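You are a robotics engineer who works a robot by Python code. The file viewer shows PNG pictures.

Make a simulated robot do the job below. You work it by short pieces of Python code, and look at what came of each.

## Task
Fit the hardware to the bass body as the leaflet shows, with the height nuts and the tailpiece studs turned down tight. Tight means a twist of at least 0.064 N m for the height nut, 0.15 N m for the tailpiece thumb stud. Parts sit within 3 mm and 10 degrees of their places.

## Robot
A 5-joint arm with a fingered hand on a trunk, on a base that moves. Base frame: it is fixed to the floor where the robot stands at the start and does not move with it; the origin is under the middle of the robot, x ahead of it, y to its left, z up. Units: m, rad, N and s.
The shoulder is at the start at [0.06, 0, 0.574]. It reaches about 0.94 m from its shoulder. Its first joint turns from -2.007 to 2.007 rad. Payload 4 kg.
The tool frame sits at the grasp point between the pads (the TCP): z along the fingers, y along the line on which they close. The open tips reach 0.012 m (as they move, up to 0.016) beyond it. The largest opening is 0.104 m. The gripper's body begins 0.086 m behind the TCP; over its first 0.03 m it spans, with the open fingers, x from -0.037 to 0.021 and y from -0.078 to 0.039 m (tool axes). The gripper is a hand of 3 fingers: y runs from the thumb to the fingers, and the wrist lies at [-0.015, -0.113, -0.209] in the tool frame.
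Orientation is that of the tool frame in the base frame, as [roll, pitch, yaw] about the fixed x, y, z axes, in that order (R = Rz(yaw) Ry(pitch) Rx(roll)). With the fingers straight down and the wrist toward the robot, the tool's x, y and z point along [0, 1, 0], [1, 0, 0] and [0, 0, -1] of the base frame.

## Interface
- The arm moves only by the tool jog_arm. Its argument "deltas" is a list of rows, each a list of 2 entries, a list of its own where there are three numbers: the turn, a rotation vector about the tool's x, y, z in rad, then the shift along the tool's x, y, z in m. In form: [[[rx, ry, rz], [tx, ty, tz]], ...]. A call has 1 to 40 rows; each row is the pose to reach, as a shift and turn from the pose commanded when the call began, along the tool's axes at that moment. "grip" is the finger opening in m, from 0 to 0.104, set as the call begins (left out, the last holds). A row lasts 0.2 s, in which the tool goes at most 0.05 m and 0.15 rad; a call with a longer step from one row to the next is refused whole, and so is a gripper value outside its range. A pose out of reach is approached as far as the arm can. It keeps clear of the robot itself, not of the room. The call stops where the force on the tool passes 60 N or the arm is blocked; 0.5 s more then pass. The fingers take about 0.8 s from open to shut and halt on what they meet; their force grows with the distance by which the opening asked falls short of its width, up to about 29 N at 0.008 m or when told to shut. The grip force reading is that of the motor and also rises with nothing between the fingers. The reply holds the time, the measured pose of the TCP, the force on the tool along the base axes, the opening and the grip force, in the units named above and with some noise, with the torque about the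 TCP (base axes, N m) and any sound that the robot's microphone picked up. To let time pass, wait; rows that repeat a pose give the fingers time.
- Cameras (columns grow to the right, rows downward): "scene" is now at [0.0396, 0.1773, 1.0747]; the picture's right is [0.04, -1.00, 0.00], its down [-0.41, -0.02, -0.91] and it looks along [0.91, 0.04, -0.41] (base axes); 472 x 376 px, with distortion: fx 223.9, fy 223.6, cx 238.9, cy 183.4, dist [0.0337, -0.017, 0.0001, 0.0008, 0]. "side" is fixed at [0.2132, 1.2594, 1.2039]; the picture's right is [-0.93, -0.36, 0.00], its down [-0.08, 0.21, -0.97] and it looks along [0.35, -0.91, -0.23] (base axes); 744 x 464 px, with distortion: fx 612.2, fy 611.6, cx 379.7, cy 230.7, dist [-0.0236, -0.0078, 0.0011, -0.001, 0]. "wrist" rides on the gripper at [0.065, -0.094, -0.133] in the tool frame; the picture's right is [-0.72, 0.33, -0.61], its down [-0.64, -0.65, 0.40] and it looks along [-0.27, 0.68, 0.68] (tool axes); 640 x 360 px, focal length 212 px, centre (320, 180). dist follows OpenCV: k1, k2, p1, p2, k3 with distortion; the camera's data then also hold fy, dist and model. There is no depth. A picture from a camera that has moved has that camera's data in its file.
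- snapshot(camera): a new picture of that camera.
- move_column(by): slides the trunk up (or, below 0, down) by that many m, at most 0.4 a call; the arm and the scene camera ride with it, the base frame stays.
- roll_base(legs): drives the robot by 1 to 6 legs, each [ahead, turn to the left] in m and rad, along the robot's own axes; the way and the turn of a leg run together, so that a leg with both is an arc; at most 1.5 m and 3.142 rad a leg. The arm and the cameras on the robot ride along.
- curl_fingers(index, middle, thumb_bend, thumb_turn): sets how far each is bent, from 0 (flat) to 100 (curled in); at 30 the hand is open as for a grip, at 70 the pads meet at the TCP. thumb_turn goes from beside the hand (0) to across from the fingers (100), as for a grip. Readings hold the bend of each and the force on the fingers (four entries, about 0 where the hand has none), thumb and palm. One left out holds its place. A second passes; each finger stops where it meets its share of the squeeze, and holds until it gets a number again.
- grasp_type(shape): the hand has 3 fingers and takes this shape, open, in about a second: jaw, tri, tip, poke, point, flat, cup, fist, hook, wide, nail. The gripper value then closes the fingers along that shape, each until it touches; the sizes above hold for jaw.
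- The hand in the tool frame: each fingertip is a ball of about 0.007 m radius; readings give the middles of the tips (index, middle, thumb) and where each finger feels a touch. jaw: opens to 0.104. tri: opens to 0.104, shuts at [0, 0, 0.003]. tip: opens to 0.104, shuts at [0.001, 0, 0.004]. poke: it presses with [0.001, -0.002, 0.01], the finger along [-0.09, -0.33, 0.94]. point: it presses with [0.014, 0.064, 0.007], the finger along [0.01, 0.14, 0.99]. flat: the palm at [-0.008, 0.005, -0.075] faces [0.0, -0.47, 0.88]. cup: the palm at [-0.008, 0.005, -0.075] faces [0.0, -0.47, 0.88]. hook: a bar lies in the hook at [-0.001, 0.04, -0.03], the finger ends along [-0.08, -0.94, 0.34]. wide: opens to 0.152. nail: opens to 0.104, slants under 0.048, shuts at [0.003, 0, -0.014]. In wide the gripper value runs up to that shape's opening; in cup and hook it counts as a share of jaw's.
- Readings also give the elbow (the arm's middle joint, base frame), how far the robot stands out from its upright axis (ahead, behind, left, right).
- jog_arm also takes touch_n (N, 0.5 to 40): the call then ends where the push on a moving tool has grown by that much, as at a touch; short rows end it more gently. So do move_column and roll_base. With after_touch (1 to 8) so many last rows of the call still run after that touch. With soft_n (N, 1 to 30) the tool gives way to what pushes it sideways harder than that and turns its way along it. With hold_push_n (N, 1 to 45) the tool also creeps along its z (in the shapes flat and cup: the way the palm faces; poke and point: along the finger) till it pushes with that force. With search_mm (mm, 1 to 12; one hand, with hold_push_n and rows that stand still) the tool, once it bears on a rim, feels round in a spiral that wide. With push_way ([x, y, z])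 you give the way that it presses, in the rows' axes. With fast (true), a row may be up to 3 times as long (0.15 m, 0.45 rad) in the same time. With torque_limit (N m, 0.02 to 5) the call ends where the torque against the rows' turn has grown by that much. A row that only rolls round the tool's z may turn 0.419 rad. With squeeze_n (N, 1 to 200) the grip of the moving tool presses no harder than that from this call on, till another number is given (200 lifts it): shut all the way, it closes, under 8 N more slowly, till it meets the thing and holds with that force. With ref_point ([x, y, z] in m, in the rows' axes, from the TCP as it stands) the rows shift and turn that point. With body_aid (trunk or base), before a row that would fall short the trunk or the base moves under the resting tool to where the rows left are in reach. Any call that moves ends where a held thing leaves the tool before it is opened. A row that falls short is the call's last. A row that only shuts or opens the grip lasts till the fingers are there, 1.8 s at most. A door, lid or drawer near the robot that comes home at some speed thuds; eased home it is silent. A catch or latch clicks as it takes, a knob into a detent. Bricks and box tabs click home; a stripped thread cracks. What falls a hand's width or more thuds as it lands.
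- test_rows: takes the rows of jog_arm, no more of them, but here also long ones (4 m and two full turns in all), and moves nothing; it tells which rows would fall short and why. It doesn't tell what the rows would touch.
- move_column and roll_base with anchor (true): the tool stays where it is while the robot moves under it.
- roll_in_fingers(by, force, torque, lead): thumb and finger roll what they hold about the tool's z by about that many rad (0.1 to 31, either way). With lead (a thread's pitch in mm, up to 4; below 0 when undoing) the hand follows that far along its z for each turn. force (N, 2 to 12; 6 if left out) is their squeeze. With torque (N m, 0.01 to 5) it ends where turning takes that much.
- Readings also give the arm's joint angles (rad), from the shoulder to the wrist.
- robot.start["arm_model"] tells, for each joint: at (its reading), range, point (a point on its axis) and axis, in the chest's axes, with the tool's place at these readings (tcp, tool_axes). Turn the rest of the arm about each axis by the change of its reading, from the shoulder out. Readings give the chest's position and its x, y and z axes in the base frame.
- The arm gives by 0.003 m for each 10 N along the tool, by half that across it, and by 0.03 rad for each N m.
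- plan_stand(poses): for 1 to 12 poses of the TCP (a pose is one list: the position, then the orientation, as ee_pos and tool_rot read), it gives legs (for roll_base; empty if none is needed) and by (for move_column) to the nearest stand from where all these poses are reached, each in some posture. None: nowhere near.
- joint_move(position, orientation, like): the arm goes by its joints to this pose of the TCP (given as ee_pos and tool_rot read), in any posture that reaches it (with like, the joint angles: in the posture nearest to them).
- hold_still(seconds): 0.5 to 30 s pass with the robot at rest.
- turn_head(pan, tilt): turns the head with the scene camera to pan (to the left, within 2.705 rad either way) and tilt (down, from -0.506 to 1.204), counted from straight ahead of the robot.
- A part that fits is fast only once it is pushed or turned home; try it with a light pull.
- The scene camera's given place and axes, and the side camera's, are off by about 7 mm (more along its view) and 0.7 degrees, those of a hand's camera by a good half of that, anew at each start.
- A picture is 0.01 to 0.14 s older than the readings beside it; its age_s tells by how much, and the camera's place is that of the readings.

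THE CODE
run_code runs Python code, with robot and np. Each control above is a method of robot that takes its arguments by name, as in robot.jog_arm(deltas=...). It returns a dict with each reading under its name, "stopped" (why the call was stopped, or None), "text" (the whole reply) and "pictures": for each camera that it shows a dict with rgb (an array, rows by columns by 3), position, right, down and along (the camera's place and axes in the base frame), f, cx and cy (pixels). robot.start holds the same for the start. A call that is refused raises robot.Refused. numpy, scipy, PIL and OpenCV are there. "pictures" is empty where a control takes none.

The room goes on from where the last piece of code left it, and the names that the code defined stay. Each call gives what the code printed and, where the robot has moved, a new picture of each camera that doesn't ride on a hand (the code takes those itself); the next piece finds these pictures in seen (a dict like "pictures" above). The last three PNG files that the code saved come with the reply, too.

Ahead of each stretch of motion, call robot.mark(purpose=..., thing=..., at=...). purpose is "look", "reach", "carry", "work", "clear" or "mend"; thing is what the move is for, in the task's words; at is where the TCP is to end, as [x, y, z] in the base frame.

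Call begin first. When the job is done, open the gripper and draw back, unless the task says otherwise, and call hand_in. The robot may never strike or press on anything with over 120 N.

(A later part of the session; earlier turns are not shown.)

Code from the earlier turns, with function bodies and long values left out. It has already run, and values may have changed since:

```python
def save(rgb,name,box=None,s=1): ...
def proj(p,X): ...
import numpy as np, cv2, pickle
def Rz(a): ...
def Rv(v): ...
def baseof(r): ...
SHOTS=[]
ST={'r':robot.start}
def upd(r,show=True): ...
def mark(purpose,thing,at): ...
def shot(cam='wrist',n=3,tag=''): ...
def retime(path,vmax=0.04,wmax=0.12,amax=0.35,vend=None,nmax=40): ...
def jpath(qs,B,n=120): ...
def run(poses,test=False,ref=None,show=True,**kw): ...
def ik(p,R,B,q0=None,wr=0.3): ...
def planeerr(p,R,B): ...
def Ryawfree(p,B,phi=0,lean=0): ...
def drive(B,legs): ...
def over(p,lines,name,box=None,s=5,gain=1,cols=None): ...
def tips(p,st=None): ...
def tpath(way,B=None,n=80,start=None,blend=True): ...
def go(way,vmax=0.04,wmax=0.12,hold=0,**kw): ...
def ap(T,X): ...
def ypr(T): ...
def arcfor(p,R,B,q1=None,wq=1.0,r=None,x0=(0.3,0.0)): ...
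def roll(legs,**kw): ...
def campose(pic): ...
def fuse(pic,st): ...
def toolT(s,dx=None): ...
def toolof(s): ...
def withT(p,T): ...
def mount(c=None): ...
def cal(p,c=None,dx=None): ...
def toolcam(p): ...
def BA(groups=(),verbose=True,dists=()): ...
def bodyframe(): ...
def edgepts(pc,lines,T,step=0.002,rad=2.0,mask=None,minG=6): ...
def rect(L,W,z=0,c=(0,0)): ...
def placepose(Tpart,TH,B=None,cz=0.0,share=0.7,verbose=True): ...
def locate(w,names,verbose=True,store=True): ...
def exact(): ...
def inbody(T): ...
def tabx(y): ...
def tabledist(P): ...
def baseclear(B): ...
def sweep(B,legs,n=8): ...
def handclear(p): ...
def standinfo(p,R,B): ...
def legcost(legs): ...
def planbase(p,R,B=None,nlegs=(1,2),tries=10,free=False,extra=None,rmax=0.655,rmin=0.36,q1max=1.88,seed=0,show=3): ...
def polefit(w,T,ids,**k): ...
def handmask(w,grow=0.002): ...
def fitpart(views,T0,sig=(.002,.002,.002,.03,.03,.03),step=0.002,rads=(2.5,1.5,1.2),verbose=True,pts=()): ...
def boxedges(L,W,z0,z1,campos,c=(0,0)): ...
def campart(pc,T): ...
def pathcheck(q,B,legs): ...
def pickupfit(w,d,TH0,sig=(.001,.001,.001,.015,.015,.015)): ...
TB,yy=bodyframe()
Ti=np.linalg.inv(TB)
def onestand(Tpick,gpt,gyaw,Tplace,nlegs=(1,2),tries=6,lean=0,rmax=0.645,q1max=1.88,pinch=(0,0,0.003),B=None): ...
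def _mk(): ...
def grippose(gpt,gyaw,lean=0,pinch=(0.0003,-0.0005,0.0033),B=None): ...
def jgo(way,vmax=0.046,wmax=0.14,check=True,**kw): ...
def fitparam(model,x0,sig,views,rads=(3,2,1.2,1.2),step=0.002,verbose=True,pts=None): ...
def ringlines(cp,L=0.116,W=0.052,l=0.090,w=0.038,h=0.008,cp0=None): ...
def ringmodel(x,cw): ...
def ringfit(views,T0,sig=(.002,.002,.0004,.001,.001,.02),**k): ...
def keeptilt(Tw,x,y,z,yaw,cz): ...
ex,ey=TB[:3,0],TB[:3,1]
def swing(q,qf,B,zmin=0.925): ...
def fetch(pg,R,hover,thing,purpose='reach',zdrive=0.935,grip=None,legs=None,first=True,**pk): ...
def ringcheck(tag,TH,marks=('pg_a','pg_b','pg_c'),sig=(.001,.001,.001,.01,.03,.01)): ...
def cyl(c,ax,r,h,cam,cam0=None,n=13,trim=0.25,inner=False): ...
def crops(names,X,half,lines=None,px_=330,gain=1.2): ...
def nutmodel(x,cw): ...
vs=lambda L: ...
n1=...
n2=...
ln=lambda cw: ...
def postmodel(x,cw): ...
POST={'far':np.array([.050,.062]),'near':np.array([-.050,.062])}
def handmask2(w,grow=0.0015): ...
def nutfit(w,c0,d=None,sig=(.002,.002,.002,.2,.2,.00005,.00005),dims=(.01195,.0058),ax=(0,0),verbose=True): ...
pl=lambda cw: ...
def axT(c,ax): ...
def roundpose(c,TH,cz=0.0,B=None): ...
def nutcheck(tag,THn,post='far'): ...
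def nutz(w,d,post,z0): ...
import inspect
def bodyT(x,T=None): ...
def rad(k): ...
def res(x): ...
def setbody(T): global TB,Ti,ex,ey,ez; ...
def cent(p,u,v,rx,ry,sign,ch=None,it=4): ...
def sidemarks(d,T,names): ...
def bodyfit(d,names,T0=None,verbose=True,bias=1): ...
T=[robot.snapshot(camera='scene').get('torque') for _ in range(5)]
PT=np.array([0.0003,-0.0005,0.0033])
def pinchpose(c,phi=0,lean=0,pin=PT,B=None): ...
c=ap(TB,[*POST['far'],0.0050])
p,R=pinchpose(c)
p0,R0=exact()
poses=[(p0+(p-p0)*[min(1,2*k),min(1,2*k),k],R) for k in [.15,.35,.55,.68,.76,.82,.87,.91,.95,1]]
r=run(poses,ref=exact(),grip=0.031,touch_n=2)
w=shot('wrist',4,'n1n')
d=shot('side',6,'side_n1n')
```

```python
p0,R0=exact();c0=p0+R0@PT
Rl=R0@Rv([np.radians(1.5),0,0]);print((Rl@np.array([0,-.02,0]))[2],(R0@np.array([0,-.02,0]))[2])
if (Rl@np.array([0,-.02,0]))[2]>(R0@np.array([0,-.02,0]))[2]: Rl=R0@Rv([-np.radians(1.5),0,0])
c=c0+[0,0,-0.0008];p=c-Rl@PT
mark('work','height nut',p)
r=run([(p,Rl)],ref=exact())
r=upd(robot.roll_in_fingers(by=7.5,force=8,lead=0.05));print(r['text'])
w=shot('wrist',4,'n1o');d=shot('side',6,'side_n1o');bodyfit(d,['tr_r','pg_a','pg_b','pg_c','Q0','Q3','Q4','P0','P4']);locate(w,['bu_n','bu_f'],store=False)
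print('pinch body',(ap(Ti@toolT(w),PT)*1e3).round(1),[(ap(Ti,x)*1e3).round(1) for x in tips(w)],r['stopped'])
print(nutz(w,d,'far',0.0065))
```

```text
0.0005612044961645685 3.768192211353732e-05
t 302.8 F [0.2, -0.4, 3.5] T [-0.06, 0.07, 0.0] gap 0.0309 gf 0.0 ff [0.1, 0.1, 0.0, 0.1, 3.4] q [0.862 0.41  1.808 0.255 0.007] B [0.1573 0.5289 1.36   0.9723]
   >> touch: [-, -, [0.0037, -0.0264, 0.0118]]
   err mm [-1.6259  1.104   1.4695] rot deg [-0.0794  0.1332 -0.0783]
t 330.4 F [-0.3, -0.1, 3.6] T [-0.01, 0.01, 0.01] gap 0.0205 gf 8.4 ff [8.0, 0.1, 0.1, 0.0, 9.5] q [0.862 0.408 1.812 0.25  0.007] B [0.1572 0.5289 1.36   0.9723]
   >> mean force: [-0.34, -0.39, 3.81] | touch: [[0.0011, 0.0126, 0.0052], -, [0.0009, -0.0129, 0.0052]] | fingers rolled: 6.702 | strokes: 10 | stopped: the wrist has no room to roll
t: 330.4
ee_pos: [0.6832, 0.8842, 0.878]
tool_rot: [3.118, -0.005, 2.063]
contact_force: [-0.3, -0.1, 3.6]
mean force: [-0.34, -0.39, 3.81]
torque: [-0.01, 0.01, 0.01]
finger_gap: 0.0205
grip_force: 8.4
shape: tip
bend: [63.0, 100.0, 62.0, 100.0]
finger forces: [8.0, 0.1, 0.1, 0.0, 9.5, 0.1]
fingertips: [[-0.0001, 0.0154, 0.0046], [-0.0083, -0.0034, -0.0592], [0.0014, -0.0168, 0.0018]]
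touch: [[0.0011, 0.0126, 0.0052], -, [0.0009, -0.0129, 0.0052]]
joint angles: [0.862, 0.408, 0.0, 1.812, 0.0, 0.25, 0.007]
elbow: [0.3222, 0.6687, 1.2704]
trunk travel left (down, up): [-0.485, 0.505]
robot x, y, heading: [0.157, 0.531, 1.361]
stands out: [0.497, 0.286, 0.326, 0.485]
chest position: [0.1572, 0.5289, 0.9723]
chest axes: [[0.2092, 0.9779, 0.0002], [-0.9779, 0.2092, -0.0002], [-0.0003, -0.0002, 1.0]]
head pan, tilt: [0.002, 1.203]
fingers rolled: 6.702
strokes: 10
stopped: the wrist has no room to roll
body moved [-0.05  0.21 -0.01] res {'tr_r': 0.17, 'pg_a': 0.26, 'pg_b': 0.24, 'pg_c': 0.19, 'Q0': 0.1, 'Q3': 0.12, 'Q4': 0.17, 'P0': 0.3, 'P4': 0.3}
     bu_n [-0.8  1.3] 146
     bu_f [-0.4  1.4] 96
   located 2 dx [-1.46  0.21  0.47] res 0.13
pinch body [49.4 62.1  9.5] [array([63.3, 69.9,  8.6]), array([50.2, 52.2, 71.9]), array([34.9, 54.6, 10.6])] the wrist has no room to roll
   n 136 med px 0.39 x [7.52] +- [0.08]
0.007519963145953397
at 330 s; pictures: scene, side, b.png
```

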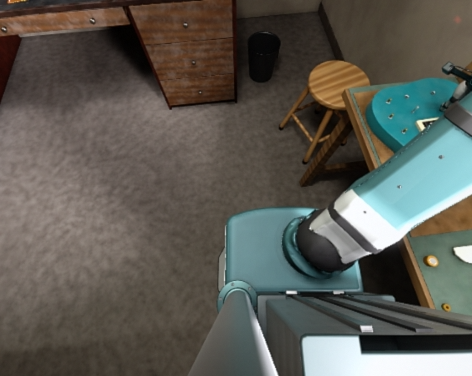

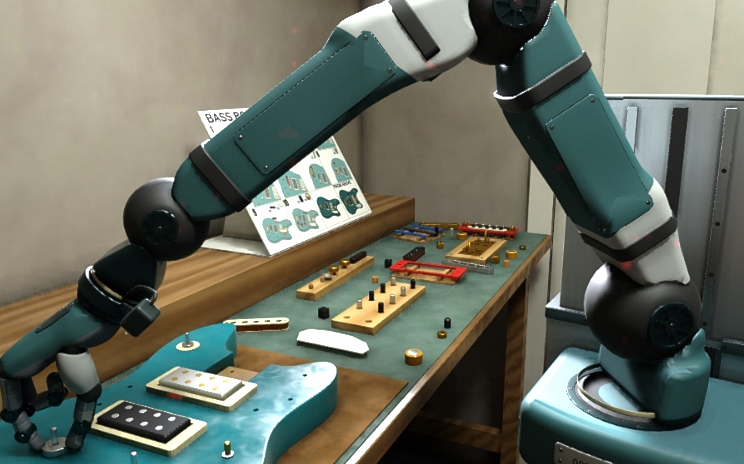

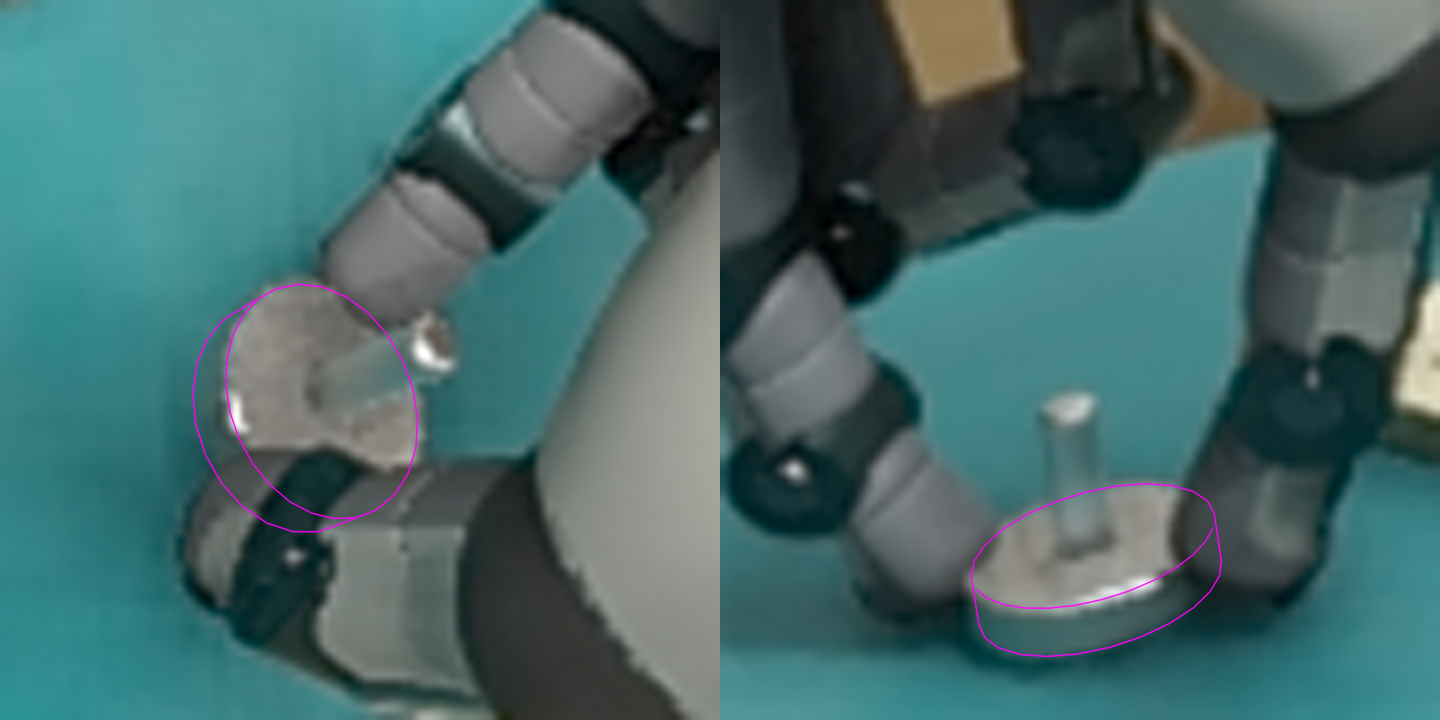

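```python
S={s['tag']:s for s in SHOTS}
def face(p,c,half=.016,n=360,gain=2.2):
    pc=cal(p);xs=np.linspace(-half,half,n);X,Y=np.meshgrid(xs,-xs);P=c+X[...,None]*ex+Y[...,None]*ey
    uv=proj(pc,P.reshape(-1,3)).reshape(n,n,2).astype(np.float32)
    return np.clip(cv2.remap(np.asarray(p['rgb'],np.float32),uv[...,0],uv[...,1],cv2.INTER_CUBIC)*gain-100,0,255)
c=ap(TB,[*POST['far'],.0075])
save(np.hstack([face(S[t],c) for t in ['re1','n1m','n1n','n1o']]),'a.png')
print(n1,n2)
save(np.hstack([crops([S[t]],n1[:3],0.03,None,px_=480,gain=1.5) for t in ['n1a','n1b','side_n1a']]),'b.png')
save(np.hstack([crops([S[t]],toolT(S[t[5:]])[:3,3]+[0,0,.01],0.03,None,px_=480,gain=1.5) for t in ['side_n1f','side_n1g','side_n1h']]),'c.png')
```

```text
[ 0.7167  0.2751  0.8418  0.0072 -0.0022  0.0119  0.0058] [ 0.7118  0.2354  0.8457 -0.0323 -0.3542  0.0119  0.0057]
at 330 s; pictures: a.png, b.png, c.png
```

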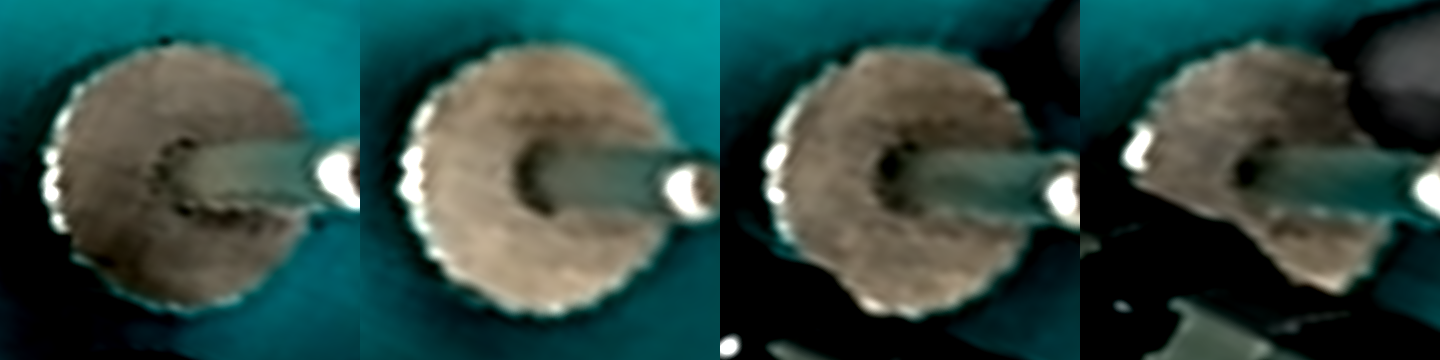

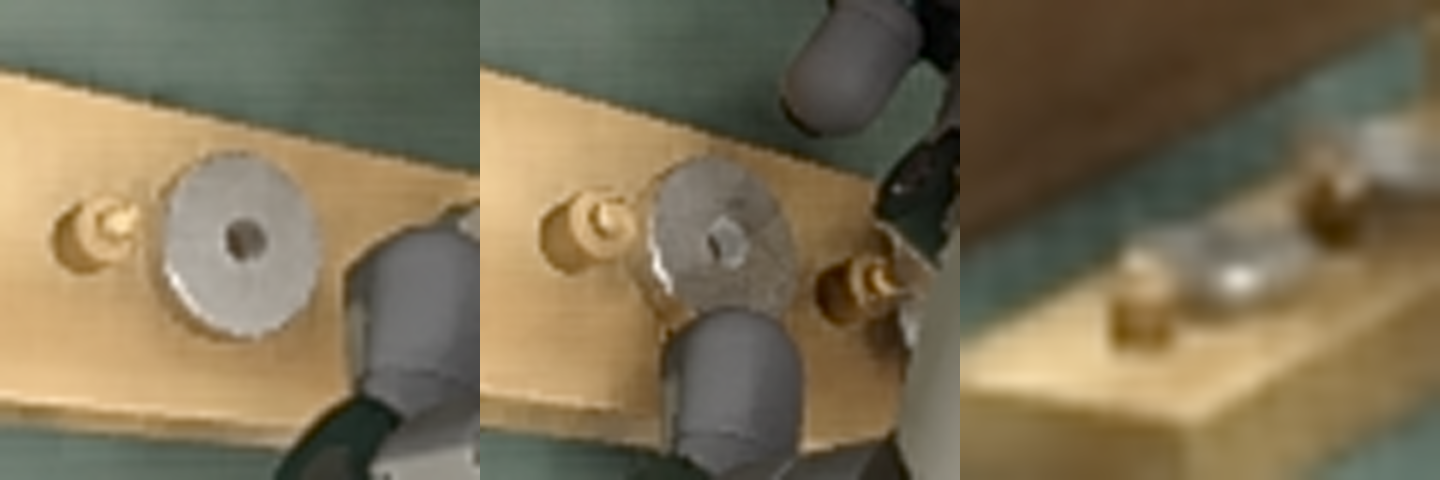

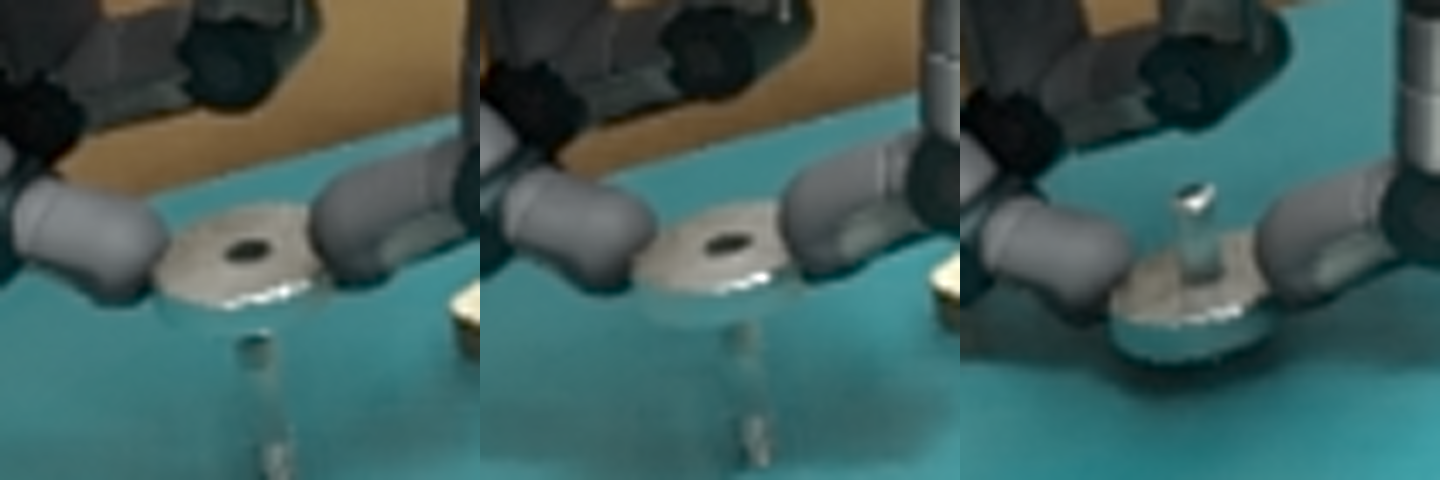

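```python
def closeyaw(R): return np.arctan2(R[1,1],R[0,1])
def twistpose(c,pin,yaw,R0,B=None):
    """pose with the closing axis turned to yaw (keeping its slope), slant about it chosen so that the arm can take it"""
    B=baseof(ST['r']) if B is None else B
    Ra=Rz(yaw-closeyaw(R0))@R0
    def e(ph):
        R=Ra@Rv([0,ph,0]);return planeerr(c-R@pin,R,B)
    from scipy.optimize import brentq
    ph=brentq(e,-1.2,1.2);R=Ra@Rv([0,ph,0]);return c-R@pin,R,ph
PC=np.array([0.001,0,0.0052])
p0,R0=exact();c0=p0+R0@PC;y0=closeyaw(R0);print((ap(Ti,c0)*1e3).round(1))
for a in [0,-5,-10,-15,-25,15,25]:
    p,R,ph=twistpose(c0,PC,y0+np.radians(a),R0);print(a,np.degrees(ph).round(1),ik(p,R,baseof(ST['r'])))
def torq(n=6):
    T=[];F=[];Tp=[]
    for _ in range(n):
        r=upd(robot.hold_still(seconds=0.5),show=False);T.append(r['torque']);F.append(r.get('mean force',r['contact_force']));Tp.append(r['fingertips'])
    print('   torque',np.array(T)[:,2],'mean',np.mean(T,0).round(3),'F',np.mean(F,0).round(2),'tips',(np.mean(Tp,0)[::2]*1e3).round(1).tolist(),'ff',r['finger forces'],r.get('touch'));return np.mean(T,0),np.mean(F,0)
```

```text
[49.5 63.   7.6]
0 -0.1 (array([0.8639, 0.4103, 1.8115, 0.2494, 0.0052]), np.float64(1.2218998815195693e-05), np.float64(0.00013570145979384938))
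-5 3.5 (array([0.8703, 0.4072, 1.8213, 0.2399, 0.1065]), np.float64(1.2936480892563844e-05), np.float64(0.0001427768835276512))
-10 7.2 (array([0.8764, 0.402 , 1.8372, 0.2211, 0.2085]), np.float64(1.3805451989298478e-05), np.float64(0.0001503274335799946))
-15 11.1 (array([0.8821, 0.3951, 1.8594, 0.192 , 0.3119]), np.float64(1.4852781818861473e-05), np.float64(0.0001583851178978841))
-25 19.6 (array([0.8924, 0.3773, 1.9239, 0.0971, 0.525 ]), np.float64(1.762846447978078e-05), np.float64(0.00017608359989536152))
15 -11.1 (array([ 0.8433,  0.4061,  1.8205,  0.2221, -0.2984]), np.float64(1.0783938069618816e-05), np.float64(0.00011687395890181874))
25 -19.3 (array([ 0.8288,  0.3918,  1.8613,  0.1508, -0.5054]), np.float64(1.0287056190327617e-05), np.float64(0.00010567028754729225))
at 330 s; pictures: none, as the robot has not moved
```

```python
mark('work','height nut',p0)
poses=[twistpose(c0,PC,y0+np.radians(a),R0)[:2] for a in [-2,-4,-6,-8,-10,-12]]
r=run(poses+[poses[-1]]*2,ref=(p0,R0),torque_limit=0.16);print(r['text'][-300:],r['fingertips'])
print(np.degrees(closeyaw(exact()[1])-y0))
torq(3)
w=shot('wrist',4,'n1p');d=shot('side',6,'side_n1p');bodyfit(d,['tr_r','pg_a','pg_b','pg_c','Q0','Q3','Q4','P0','P4']);locate(w,['bu_n','bu_f'],store=False)
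print(nutz(w,d,'far',0.0075))
```

```text
t 332.1 F [-0.2, 0.6, 2.1] T [0.0, -0.04, 0.08] gap 0.0219 gf 6.2 ff [5.8, 0.0, 0.0, 0.0, 5.7] q [0.876 0.396 1.848 0.208 0.25 ] B [0.1573 0.5291 1.36   0.9723]
   >> mean force: [-0.24, 0.44, 1.66] | touch: [[0.0, 0.0108, 0.0051], -, [-0.0016, -0.0116, 0.0038]]
   err mm [-0.6279  1.3196  1.4197] rot deg [ 0.2882 -0.1968  0.1763]
[0.0, 0.0]
trunk travel left (down, up): [-0.485, 0.505]
robot x, y, heading: [0.157, 0.531, 1.361]
stands out: [0.482, 0.286, 0.326, 0.492]
chest position: [0.1573, 0.5291, 0.9723]
chest axes: [[0.2092, 0.9779, 0.0001], [-0.9779, 0.2092, -0.0003], [-0.0003, 0.0, 1.0]]
head pan, tilt: [0.002, 1.203] [[0.0006, 0.0151, 0.0033], [-0.0083, -0.0034, -0.0592], [-0.0009, -0.0175, 0.0017]]
-11.853349881994278
   torque [0.06 0.07 0.05] mean [-0.02   0.013  0.06 ] F [-0.84  0.51  2.97] tips [[0.6, 15.9, 4.1], [-1.1, -17.2, 3.3]] ff [5.9, 0.0, 0.0, 0.0, 6.1, 0.1] [[-0.0008, 0.0121, 0.0048], None, [-0.0009, -0.0127, 0.0056]]
body moved [-0.05  0.2  -0.01] res {'tr_r': 0.18, 'pg_a': 0.26, 'pg_b': 0.24, 'pg_c': 0.19, 'Q0': 0.1, 'Q3': 0.11, 'Q4': 0.16, 'P0': 0.3, 'P4': 0.3}
     bu_n [-0.5  0.7] 141
     bu_f [-0.2  0.8] 103
   located 2 dx [-0.8   0.33  0.26] res 0.12
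   n 138 med px 0.42 x [7.38] +- [0.08]
0.00738295067415724
at 334 s; pictures: scene, side, b.png
```

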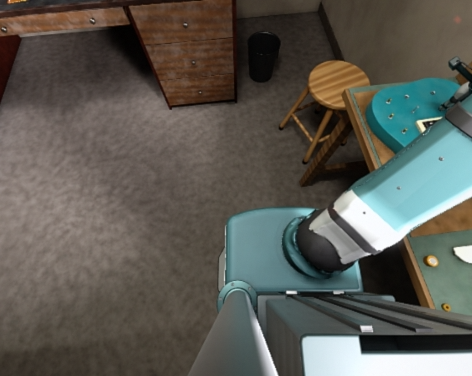

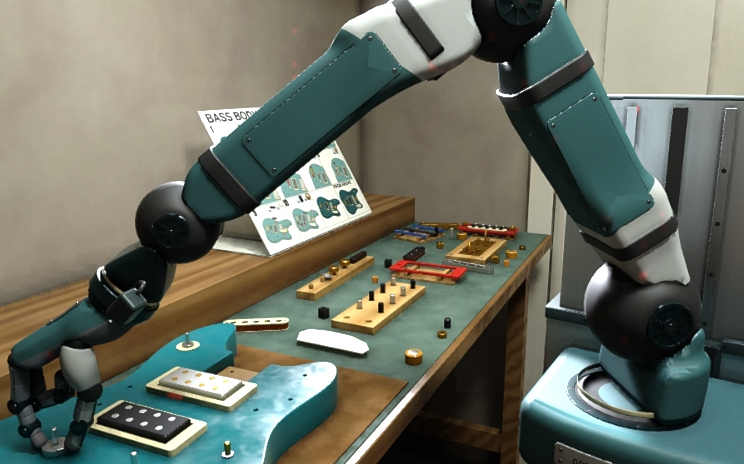

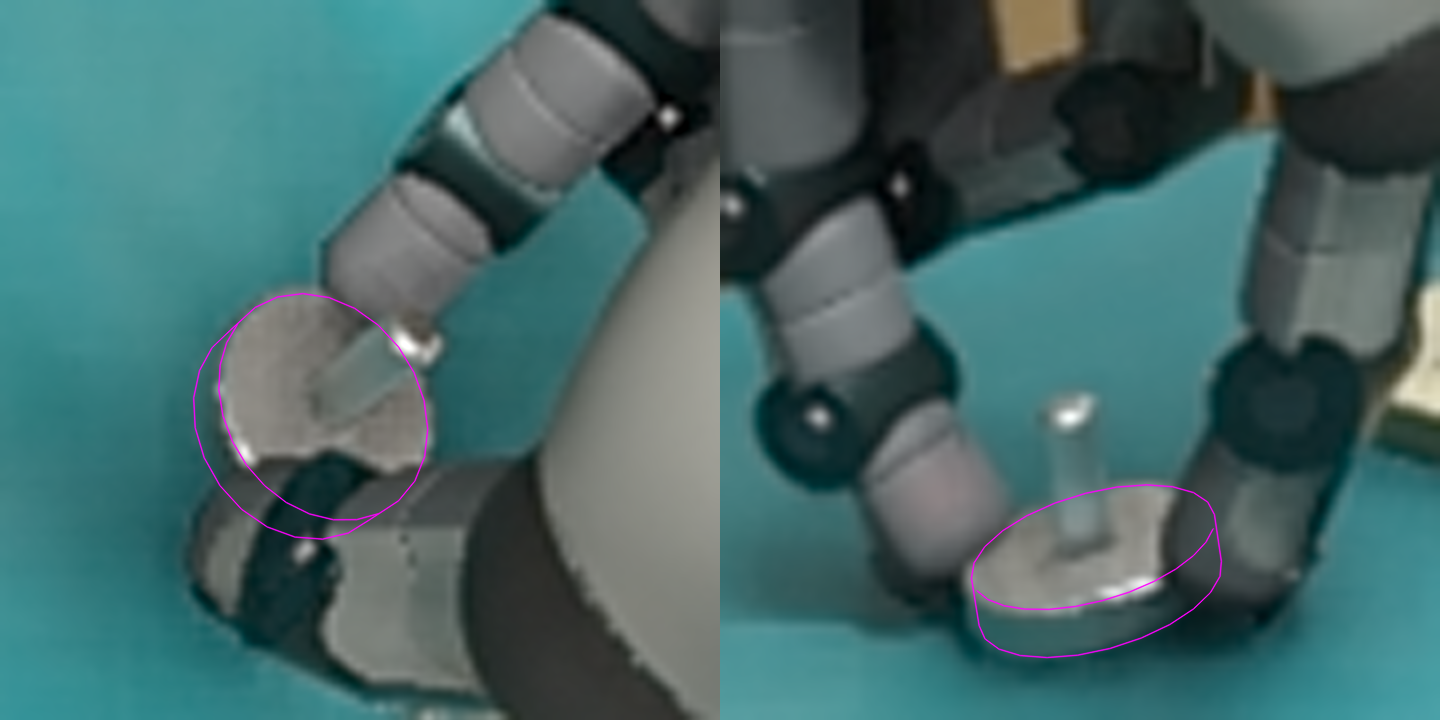

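```python
p1,R1=exact();c1=p1+R1@PC;y1=closeyaw(R1)
poses=[twistpose(c1,PC,y1+np.radians(a),R1)[:2] for a in [0,0,-1.5,-3,-4.5,-6]]
r=run(poses+[poses[-1]]*2,ref=(p1,R1),grip=0,squeeze_n=12,torque_limit=0.10);print(r['stopped'],r['fingertips'])
print(np.degrees(closeyaw(exact()[1])-y0))
torq(3)
```

```text
t 335.3 F [-0.3, -1.0, 9.6] T [-0.05, 0.06, 0.02] gap 0.0157 gf 12.2 ff [8.6, 0.1, 0.0, 0.1, 16.0] q [0.883 0.382 1.874 0.175 0.374] B [0.1563 0.529  1.36   0.9721]
   >> mean force: [-0.24, -1.18, 10.37] | touch: [[-0.0011, 0.0117, 0.01], -, [-0.0021, -0.0128, 0.0087]]
   err mm [-0.1438  0.7317  3.3483] rot deg [ 0.0453 -0.0649  0.0212]
None [[0.0008, 0.0109, 0.0035], [-0.0081, -0.0035, -0.058], [0.0001, -0.0109, 0.0013]]
-17.7898081737499
   torque [ 0.03 -0.01  0.03] mean [-0.043  0.103  0.017] F [-0.64 -0.55 10.36] tips [[0.8, 10.9, 3.5], [0.1, -10.9, 1.3]] ff [8.7, 0.0, 0.0, 0.0, 16.1, 0.0] [[-0.0007, 0.0106, 0.0099], None, [-0.0017, -0.0122, 0.0094]]
at 337 s; pictures: scene, side
```

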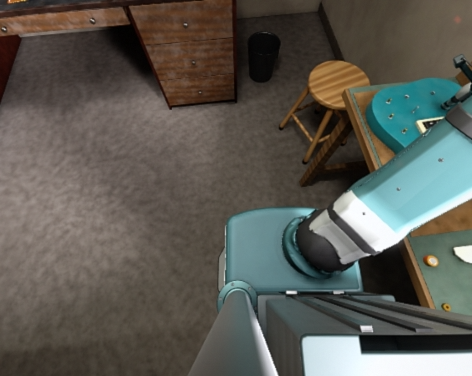

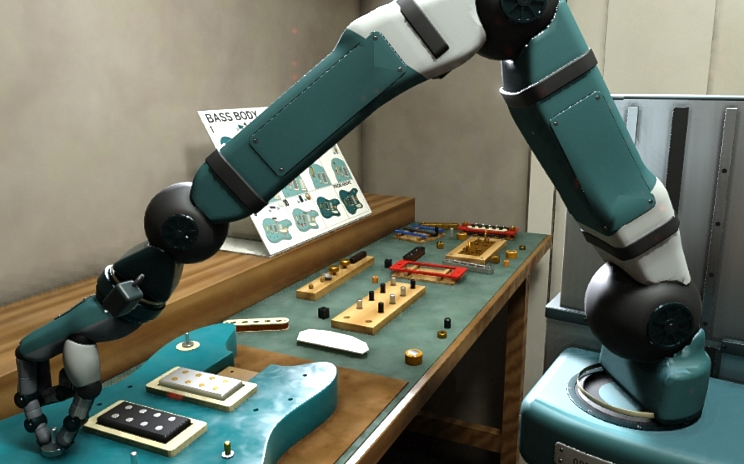

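```python
last=poses[-1]
mark('mend','height nut',p1)
cc=c1.copy()
tp=lambda a,dz:twistpose(cc+[0,0,dz],PC,y0+np.radians(a),R1)[:2]
poses=[tp(-18,.002),tp(-18,.003),tp(-18,.003),tp(-12,.003),tp(-6,.003),tp(0,.003),tp(5,.002),tp(8,0.0005),tp(8,-.0012)]
r=run(poses,ref=last,grip=0.031);last=poses[-1]
w=shot('wrist',4,'n1q');d=shot('side',6,'side_n1q');bodyfit(d,['tr_r','pg_a','pg_b','pg_c','Q0','Q3','Q4','P0','P4']);locate(w,['bu_n','bu_f'],store=False)
print('pinch body',(ap(Ti@toolT(w),PC)*1e3).round(1),[(ap(Ti,x)*1e3).round(1) for x in tips(w)])
print(nutz(w,d,'far',0.0075))
```

```text
t 338.9 F [-1.0, -0.5, 4.0] T [-0.08, 0.13, -0.02] gap 0.0341 gf 0.1 ff [0.0, 0.0, 0.1, 0.0, 4.2] q [ 0.852  0.41   1.806  0.25  -0.152] B [0.1566 0.5293 1.36   0.9722]
   >> touch: [-, -, [0.0034, -0.0274, 0.0119]]
   err mm [-0.5478  1.1179  0.8898] rot deg [-0.053   0.3848 -0.007 ]
body moved [-0.06  0.21 -0.01] res {'tr_r': 0.18, 'pg_a': 0.25, 'pg_b': 0.24, 'pg_c': 0.19, 'Q0': 0.1, 'Q3': 0.12, 'Q4': 0.17, 'P0': 0.31, 'P4': 0.3}
     bu_n [-0.4  0.9] 130
     bu_f [-0.2  1.1] 90
   located 2 dx [-0.9  -0.2   0.23] res 0.22
pinch body [49.9 63.4  8.4] [array([68.4, 77. ,  9.7]), array([49.4, 55.4, 61.3]), array([31.3, 47.8, 10.6])]
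   n 197 med px 0.41 x [7.79] +- [0.07]
0.00779156288378883
at 339 s; pictures: scene, side, b.png
```

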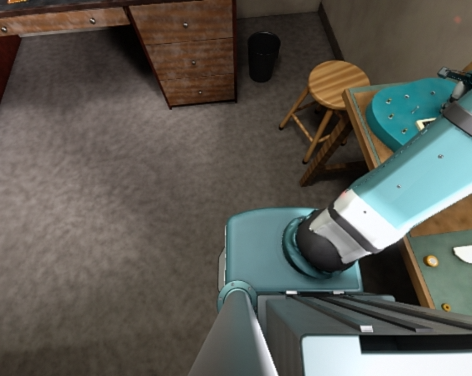

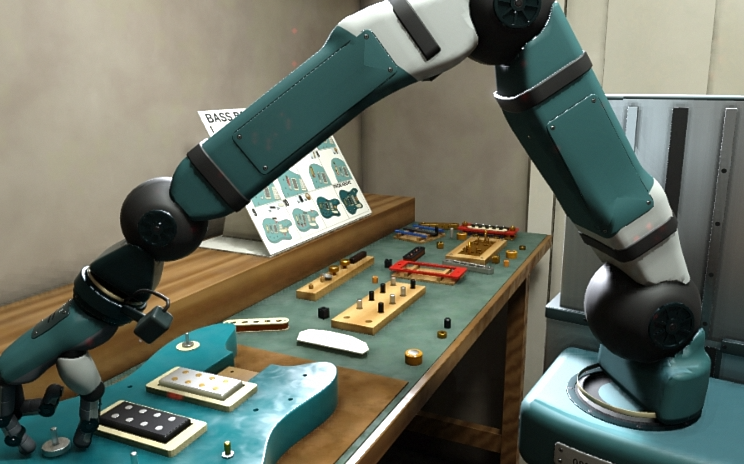

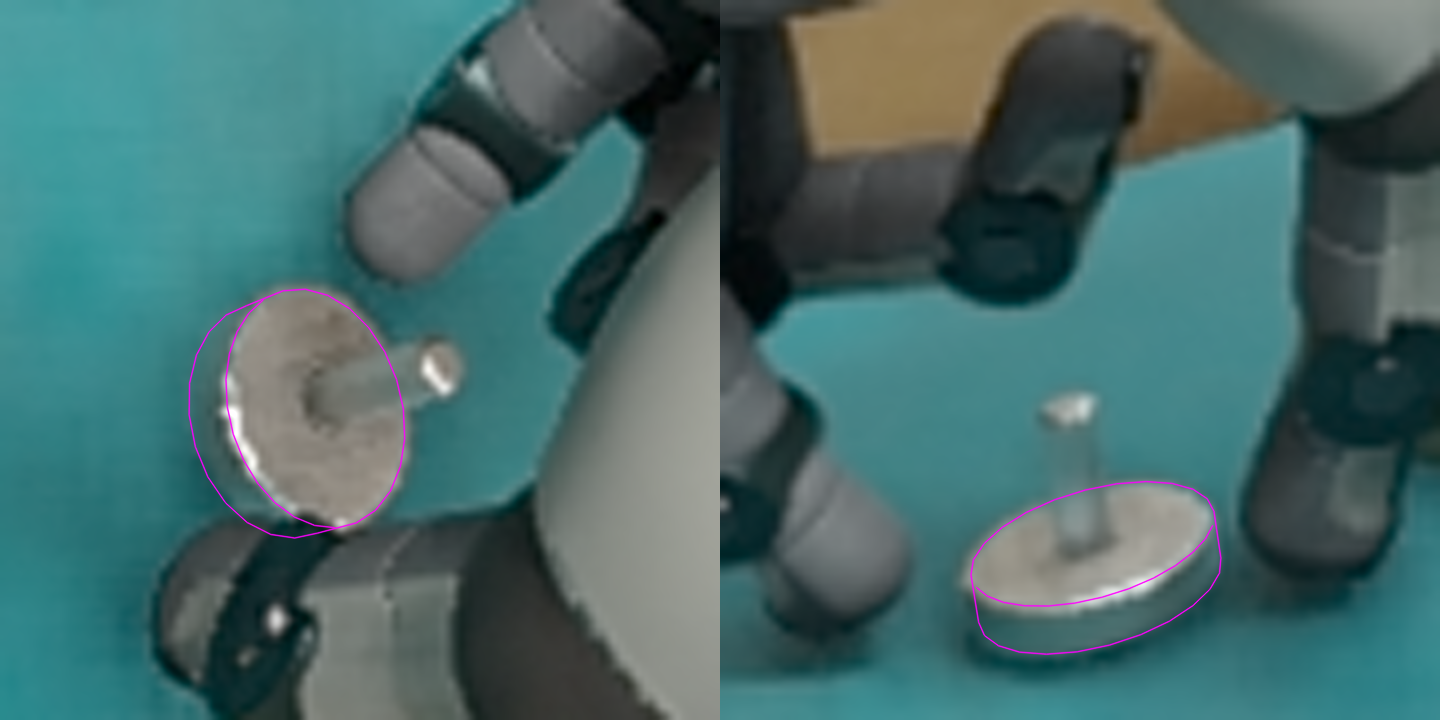

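```python
R2=R1@Rv([np.radians(1.0),0,0])
cc=c1+np.array([0,-.0006,0])
tp=lambda a,dz:twistpose(cc+[0,0,dz],PC,y0+np.radians(a),R2)[:2]
mark('work','height nut',tp(-4,-.002)[0])
poses=[tp(8,-.0026)]*5
r=run(poses,ref=last,grip=0,squeeze_n=9);last=poses[-1];print(r['fingertips'])
if r['finger_gap']>0.019:
    poses=[tp(a,-.0026) for a in [6,4,2,0,-2,-2,-2]]
    r=run(poses,ref=last,torque_limit=0.15);print(r['stopped'],r['fingertips']);last=poses[-1]
    print(np.degrees(closeyaw(exact()[1])-y0))
    torq(3)
```

```text
t 340.4 F [-1.2, -0.9, 5.6] T [-0.05, 0.06, 0.01] gap 0.0208 gf 8.4 ff [7.5, 0.0, 0.0, 0.0, 11.1] q [ 0.852  0.415  1.794  0.271 -0.155] B [0.1566 0.5292 1.3599 0.972 ]
   >> mean force: [-2.11, -0.8, 6.16] | touch: [[0.0001, 0.0107, 0.0054], -, [0.0014, -0.0151, 0.0064]]
   err mm [-0.4254  1.17    1.9886] rot deg [ 0.0177  0.0614 -0.0185]
[[0.0011, 0.0154, 0.003], [-0.0093, -0.0038, -0.0507], [-0.0018, -0.0175, 0.0029]]
t 342.1 F [-1.8, -0.9, 5.9] T [0.0, 0.03, 0.05] gap 0.0186 gf 9.2 ff [8.1, 0.0, 0.0, 0.0, 11.3] q [0.866 0.415 1.796 0.278 0.038] B [0.1565 0.5292 1.36   0.9721]
   >> mean force: [-1.07, -1.2, 5.17] | touch: [[0.0012, 0.0111, 0.0049], -, [-0.0007, -0.0138, 0.0047]]
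   err mm [0.6662 0.3871 2.39  ] rot deg [-0.3312  0.132   0.4582]
None [[0.0009, 0.0165, 0.0041], [-0.0092, -0.0023, -0.0581], [-0.0023, -0.0165, 0.0027]]
-1.602700313532873
   torque [0.04 0.03 0.09] mean [-0.023  0.033  0.053] F [-1.   -1.33  4.98] tips [[0.9, 16.5, 4.1], [-0.2, -17.3, 3.4]] ff [8.7, 0.1, 0.1, 0.0, 10.5, 0.0] [[0.002, 0.0105, 0.0037], None, [0.0015, -0.0131, 0.0049]]
at 344 s; pictures: scene, side
```

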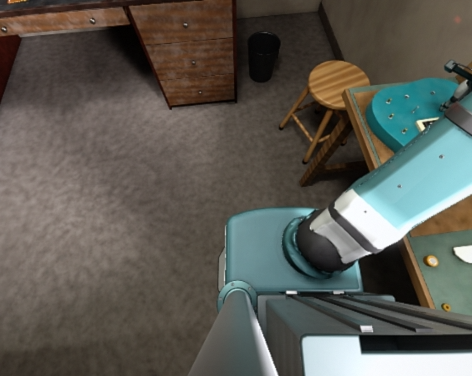

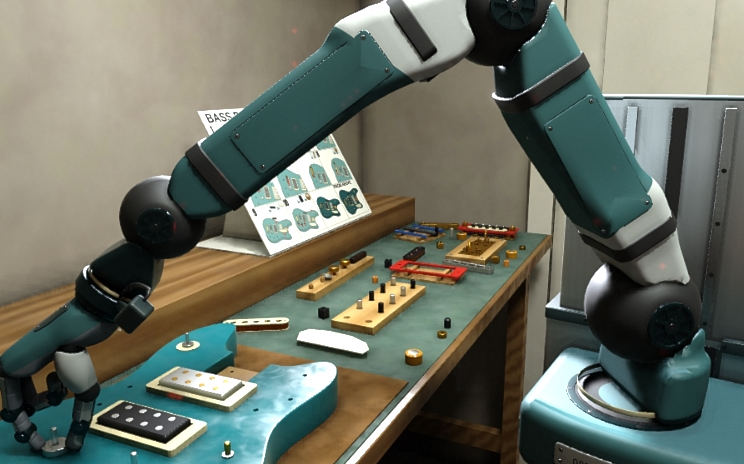

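```python
poses=[tp(a,-.0026) for a in [-4,-6,-8,-10,-12,-12,-12]]
r=run(poses,ref=last,torque_limit=0.12);print(r['stopped'],r['fingertips']);last=poses[-1]
print(np.degrees(closeyaw(exact()[1])-y0))
torq(4)
```

```text
t 345.2 F [-0.8, -1.7, 5.6] T [-0.05, 0.02, 0.1] gap 0.0199 gf 9.4 ff [9.3, 0.0, 0.1, 0.0, 11.4] q [0.876 0.403 1.829 0.239 0.248] B [0.1566 0.5292 1.3599 0.9721]
   >> mean force: [0.3, -1.18, 5.44] | touch: [[0.0001, 0.0125, 0.0045], -, [-0.0019, -0.0132, 0.0048]]
   err mm [0.1737 1.3675 2.3756] rot deg [-0.144   0.1209  0.3094]
None [[0.0009, 0.0165, 0.0041], [-0.0092, -0.0023, -0.0581], [-0.0003, -0.0168, 0.0026]]
-11.76552144525015
   torque [0.11 0.13 0.16 0.12] mean [-0.02  0.05  0.13] F [ 0.56 -0.98  6.6 ] tips [[0.9, 16.5, 4.1], [-0.2, -17.4, 2.8]] ff [9.8, 0.0, 0.0, 0.0, 12.8, 0.0] [[-0.0001, 0.0118, 0.004], None, [-0.0017, -0.0139, 0.0054]]
at 347 s; pictures: scene, side
```

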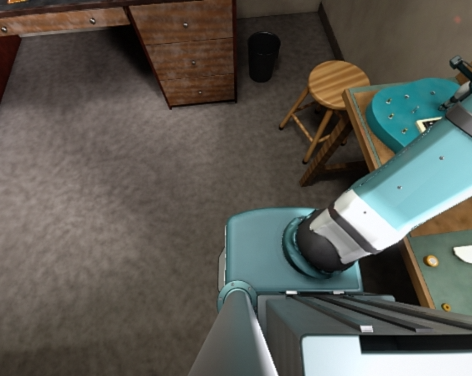

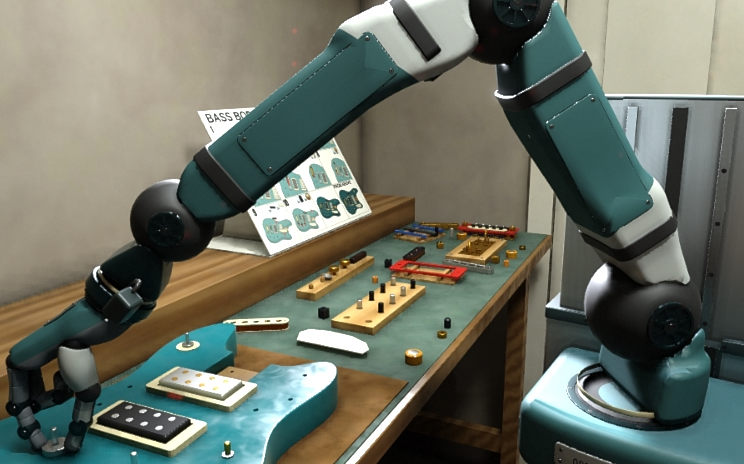

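```python
S={s['tag']:s for s in SHOTS}
def toolview(d,Tt,x=0.0,yr=(-.09,.09),zr=(-.14,.02),ppm=4500,gain=1.6):
    pc=cal(d);ys=np.arange(yr[0],yr[1],1/ppm);zs=np.arange(zr[0],zr[1],1/ppm);Y,Z=np.meshgrid(ys,zs)
    P=ap(Tt,np.c_[np.full(Y.size,x),Y.ravel(),Z.ravel()]);uv=proj(pc,P).reshape(*Y.shape,2).astype(np.float32)
    im=np.clip(cv2.remap(np.asarray(d['rgb'],np.float32),uv[...,0],uv[...,1],cv2.INTER_CUBIC)*gain,0,255).astype(np.uint8).copy()
    for y in np.arange(-.08,.081,.02): u=int((y-yr[0])*ppm);cv2.line(im,(u,0),(u,im.shape[0]),(255,255,0),1);cv2.putText(im,'%d'%round(y*1e3),(u+2,12),0,.4,(255,255,255))
    for z in np.arange(-.12,.011,.02): v=int((z-zr[0])*ppm);cv2.line(im,(0,v),(im.shape[1],v),(255,255,0),1);cv2.putText(im,'%d'%round(z*1e3),(2,v-2),0,.4,(255,255,255))
    return im
save(np.hstack([toolview(S['side_cp4'],toolT(S['cp4'])),toolview(S['side_n1n'],toolT(S['n1n']))]),'a.png')
yy=np.array([0.1,0.4]);xr=0.7865+(yy-0.367)*0.087
L=[np.c_[xr,yy,[.8203]*2],np.c_[xr,yy,[.89]*2]]+nutmodel(n2,cal(S['n1a'])['position'])
save(over(S['n1a'],L,None,(200,40,560,360),3,1.3),'b.png')
save(over(S['n1e'],L,None,(200,40,560,360),3,1.3),'c.png')
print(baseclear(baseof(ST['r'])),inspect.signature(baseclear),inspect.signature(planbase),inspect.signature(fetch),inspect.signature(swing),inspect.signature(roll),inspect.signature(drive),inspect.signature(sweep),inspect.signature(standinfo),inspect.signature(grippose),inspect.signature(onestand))
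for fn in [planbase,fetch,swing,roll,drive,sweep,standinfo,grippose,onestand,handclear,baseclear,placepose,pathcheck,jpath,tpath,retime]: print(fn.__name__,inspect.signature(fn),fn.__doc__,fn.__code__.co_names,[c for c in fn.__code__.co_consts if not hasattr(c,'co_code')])
```

```text
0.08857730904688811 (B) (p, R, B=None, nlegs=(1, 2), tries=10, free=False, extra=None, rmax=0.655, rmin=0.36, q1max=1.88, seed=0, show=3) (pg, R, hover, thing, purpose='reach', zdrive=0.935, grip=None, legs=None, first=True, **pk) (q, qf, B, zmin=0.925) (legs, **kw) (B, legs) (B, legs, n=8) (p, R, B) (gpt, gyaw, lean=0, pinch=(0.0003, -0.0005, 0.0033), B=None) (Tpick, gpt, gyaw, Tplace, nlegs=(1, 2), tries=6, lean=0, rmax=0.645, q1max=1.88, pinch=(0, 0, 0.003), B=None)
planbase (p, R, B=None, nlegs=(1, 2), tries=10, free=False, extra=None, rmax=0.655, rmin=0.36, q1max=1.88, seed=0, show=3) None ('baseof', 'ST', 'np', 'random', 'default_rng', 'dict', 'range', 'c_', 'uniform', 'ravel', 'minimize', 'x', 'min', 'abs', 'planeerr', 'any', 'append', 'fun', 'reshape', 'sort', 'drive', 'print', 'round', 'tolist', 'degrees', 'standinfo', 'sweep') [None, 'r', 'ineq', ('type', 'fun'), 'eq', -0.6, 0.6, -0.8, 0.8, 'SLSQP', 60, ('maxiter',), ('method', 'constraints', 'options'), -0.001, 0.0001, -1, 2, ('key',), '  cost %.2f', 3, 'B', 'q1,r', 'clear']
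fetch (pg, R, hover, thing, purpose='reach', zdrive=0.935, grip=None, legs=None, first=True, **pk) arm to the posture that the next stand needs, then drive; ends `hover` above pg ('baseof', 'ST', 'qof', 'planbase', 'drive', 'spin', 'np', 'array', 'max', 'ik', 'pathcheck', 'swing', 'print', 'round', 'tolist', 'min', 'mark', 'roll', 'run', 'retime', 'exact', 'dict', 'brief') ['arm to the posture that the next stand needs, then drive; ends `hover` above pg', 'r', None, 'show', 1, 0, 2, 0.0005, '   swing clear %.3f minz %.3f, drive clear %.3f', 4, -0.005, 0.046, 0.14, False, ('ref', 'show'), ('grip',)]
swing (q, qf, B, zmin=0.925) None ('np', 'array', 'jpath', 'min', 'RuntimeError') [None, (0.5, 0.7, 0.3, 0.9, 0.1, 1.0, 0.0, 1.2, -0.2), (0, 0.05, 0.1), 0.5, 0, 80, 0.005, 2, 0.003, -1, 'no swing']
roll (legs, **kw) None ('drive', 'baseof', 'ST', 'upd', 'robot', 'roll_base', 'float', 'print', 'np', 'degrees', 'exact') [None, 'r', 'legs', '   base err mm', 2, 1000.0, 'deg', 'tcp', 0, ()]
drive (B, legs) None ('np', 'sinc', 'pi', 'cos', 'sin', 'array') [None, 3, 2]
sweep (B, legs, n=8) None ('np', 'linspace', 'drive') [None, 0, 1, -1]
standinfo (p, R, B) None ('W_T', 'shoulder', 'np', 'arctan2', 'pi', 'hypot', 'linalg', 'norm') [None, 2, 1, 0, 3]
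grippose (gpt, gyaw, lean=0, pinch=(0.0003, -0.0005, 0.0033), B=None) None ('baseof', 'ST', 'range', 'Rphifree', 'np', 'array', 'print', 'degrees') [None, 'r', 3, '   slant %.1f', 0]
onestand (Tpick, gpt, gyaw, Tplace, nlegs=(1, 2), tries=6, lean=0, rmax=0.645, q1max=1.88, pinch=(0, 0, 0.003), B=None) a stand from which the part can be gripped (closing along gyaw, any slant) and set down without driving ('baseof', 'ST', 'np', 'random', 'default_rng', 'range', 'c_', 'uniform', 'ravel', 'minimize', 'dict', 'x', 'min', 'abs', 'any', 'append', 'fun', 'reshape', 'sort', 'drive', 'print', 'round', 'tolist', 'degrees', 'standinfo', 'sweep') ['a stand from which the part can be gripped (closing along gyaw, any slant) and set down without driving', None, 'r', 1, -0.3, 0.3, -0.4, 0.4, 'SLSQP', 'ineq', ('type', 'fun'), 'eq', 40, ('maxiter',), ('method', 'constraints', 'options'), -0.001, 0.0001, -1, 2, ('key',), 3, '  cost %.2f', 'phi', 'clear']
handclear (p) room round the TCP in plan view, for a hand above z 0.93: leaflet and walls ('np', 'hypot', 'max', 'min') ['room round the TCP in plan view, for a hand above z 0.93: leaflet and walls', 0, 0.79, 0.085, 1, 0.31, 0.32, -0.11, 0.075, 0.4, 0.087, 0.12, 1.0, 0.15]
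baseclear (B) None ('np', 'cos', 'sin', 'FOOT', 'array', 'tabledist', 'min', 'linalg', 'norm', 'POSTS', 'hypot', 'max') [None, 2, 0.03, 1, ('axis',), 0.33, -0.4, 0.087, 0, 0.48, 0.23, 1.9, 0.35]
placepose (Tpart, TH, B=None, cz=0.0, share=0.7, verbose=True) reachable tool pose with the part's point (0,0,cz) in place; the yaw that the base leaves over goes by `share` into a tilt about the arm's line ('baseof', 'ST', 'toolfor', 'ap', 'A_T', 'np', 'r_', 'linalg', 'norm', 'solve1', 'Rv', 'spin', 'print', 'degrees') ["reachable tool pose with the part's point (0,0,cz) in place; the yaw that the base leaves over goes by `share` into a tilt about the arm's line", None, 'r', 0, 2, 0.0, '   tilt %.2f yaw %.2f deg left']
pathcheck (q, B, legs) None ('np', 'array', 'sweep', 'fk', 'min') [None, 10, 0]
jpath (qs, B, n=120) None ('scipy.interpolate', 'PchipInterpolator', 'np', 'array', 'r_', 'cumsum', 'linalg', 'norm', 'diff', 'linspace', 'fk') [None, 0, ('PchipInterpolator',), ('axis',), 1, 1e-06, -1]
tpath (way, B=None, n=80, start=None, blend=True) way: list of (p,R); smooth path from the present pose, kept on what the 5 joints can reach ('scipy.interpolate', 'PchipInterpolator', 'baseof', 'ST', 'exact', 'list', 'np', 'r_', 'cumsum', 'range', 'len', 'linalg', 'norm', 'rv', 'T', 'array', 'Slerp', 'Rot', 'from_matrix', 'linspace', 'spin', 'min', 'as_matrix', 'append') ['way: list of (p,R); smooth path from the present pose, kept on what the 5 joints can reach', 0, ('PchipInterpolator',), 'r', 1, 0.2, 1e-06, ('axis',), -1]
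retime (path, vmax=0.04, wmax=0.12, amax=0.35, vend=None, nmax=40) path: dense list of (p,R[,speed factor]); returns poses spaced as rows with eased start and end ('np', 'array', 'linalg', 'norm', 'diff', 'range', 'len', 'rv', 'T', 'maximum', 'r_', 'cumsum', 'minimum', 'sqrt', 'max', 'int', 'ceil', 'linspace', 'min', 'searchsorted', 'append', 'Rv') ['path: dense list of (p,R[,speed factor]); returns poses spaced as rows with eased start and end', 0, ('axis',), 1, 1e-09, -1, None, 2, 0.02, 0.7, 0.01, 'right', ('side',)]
at 347 s; pictures: a.png, b.png, c.png
```

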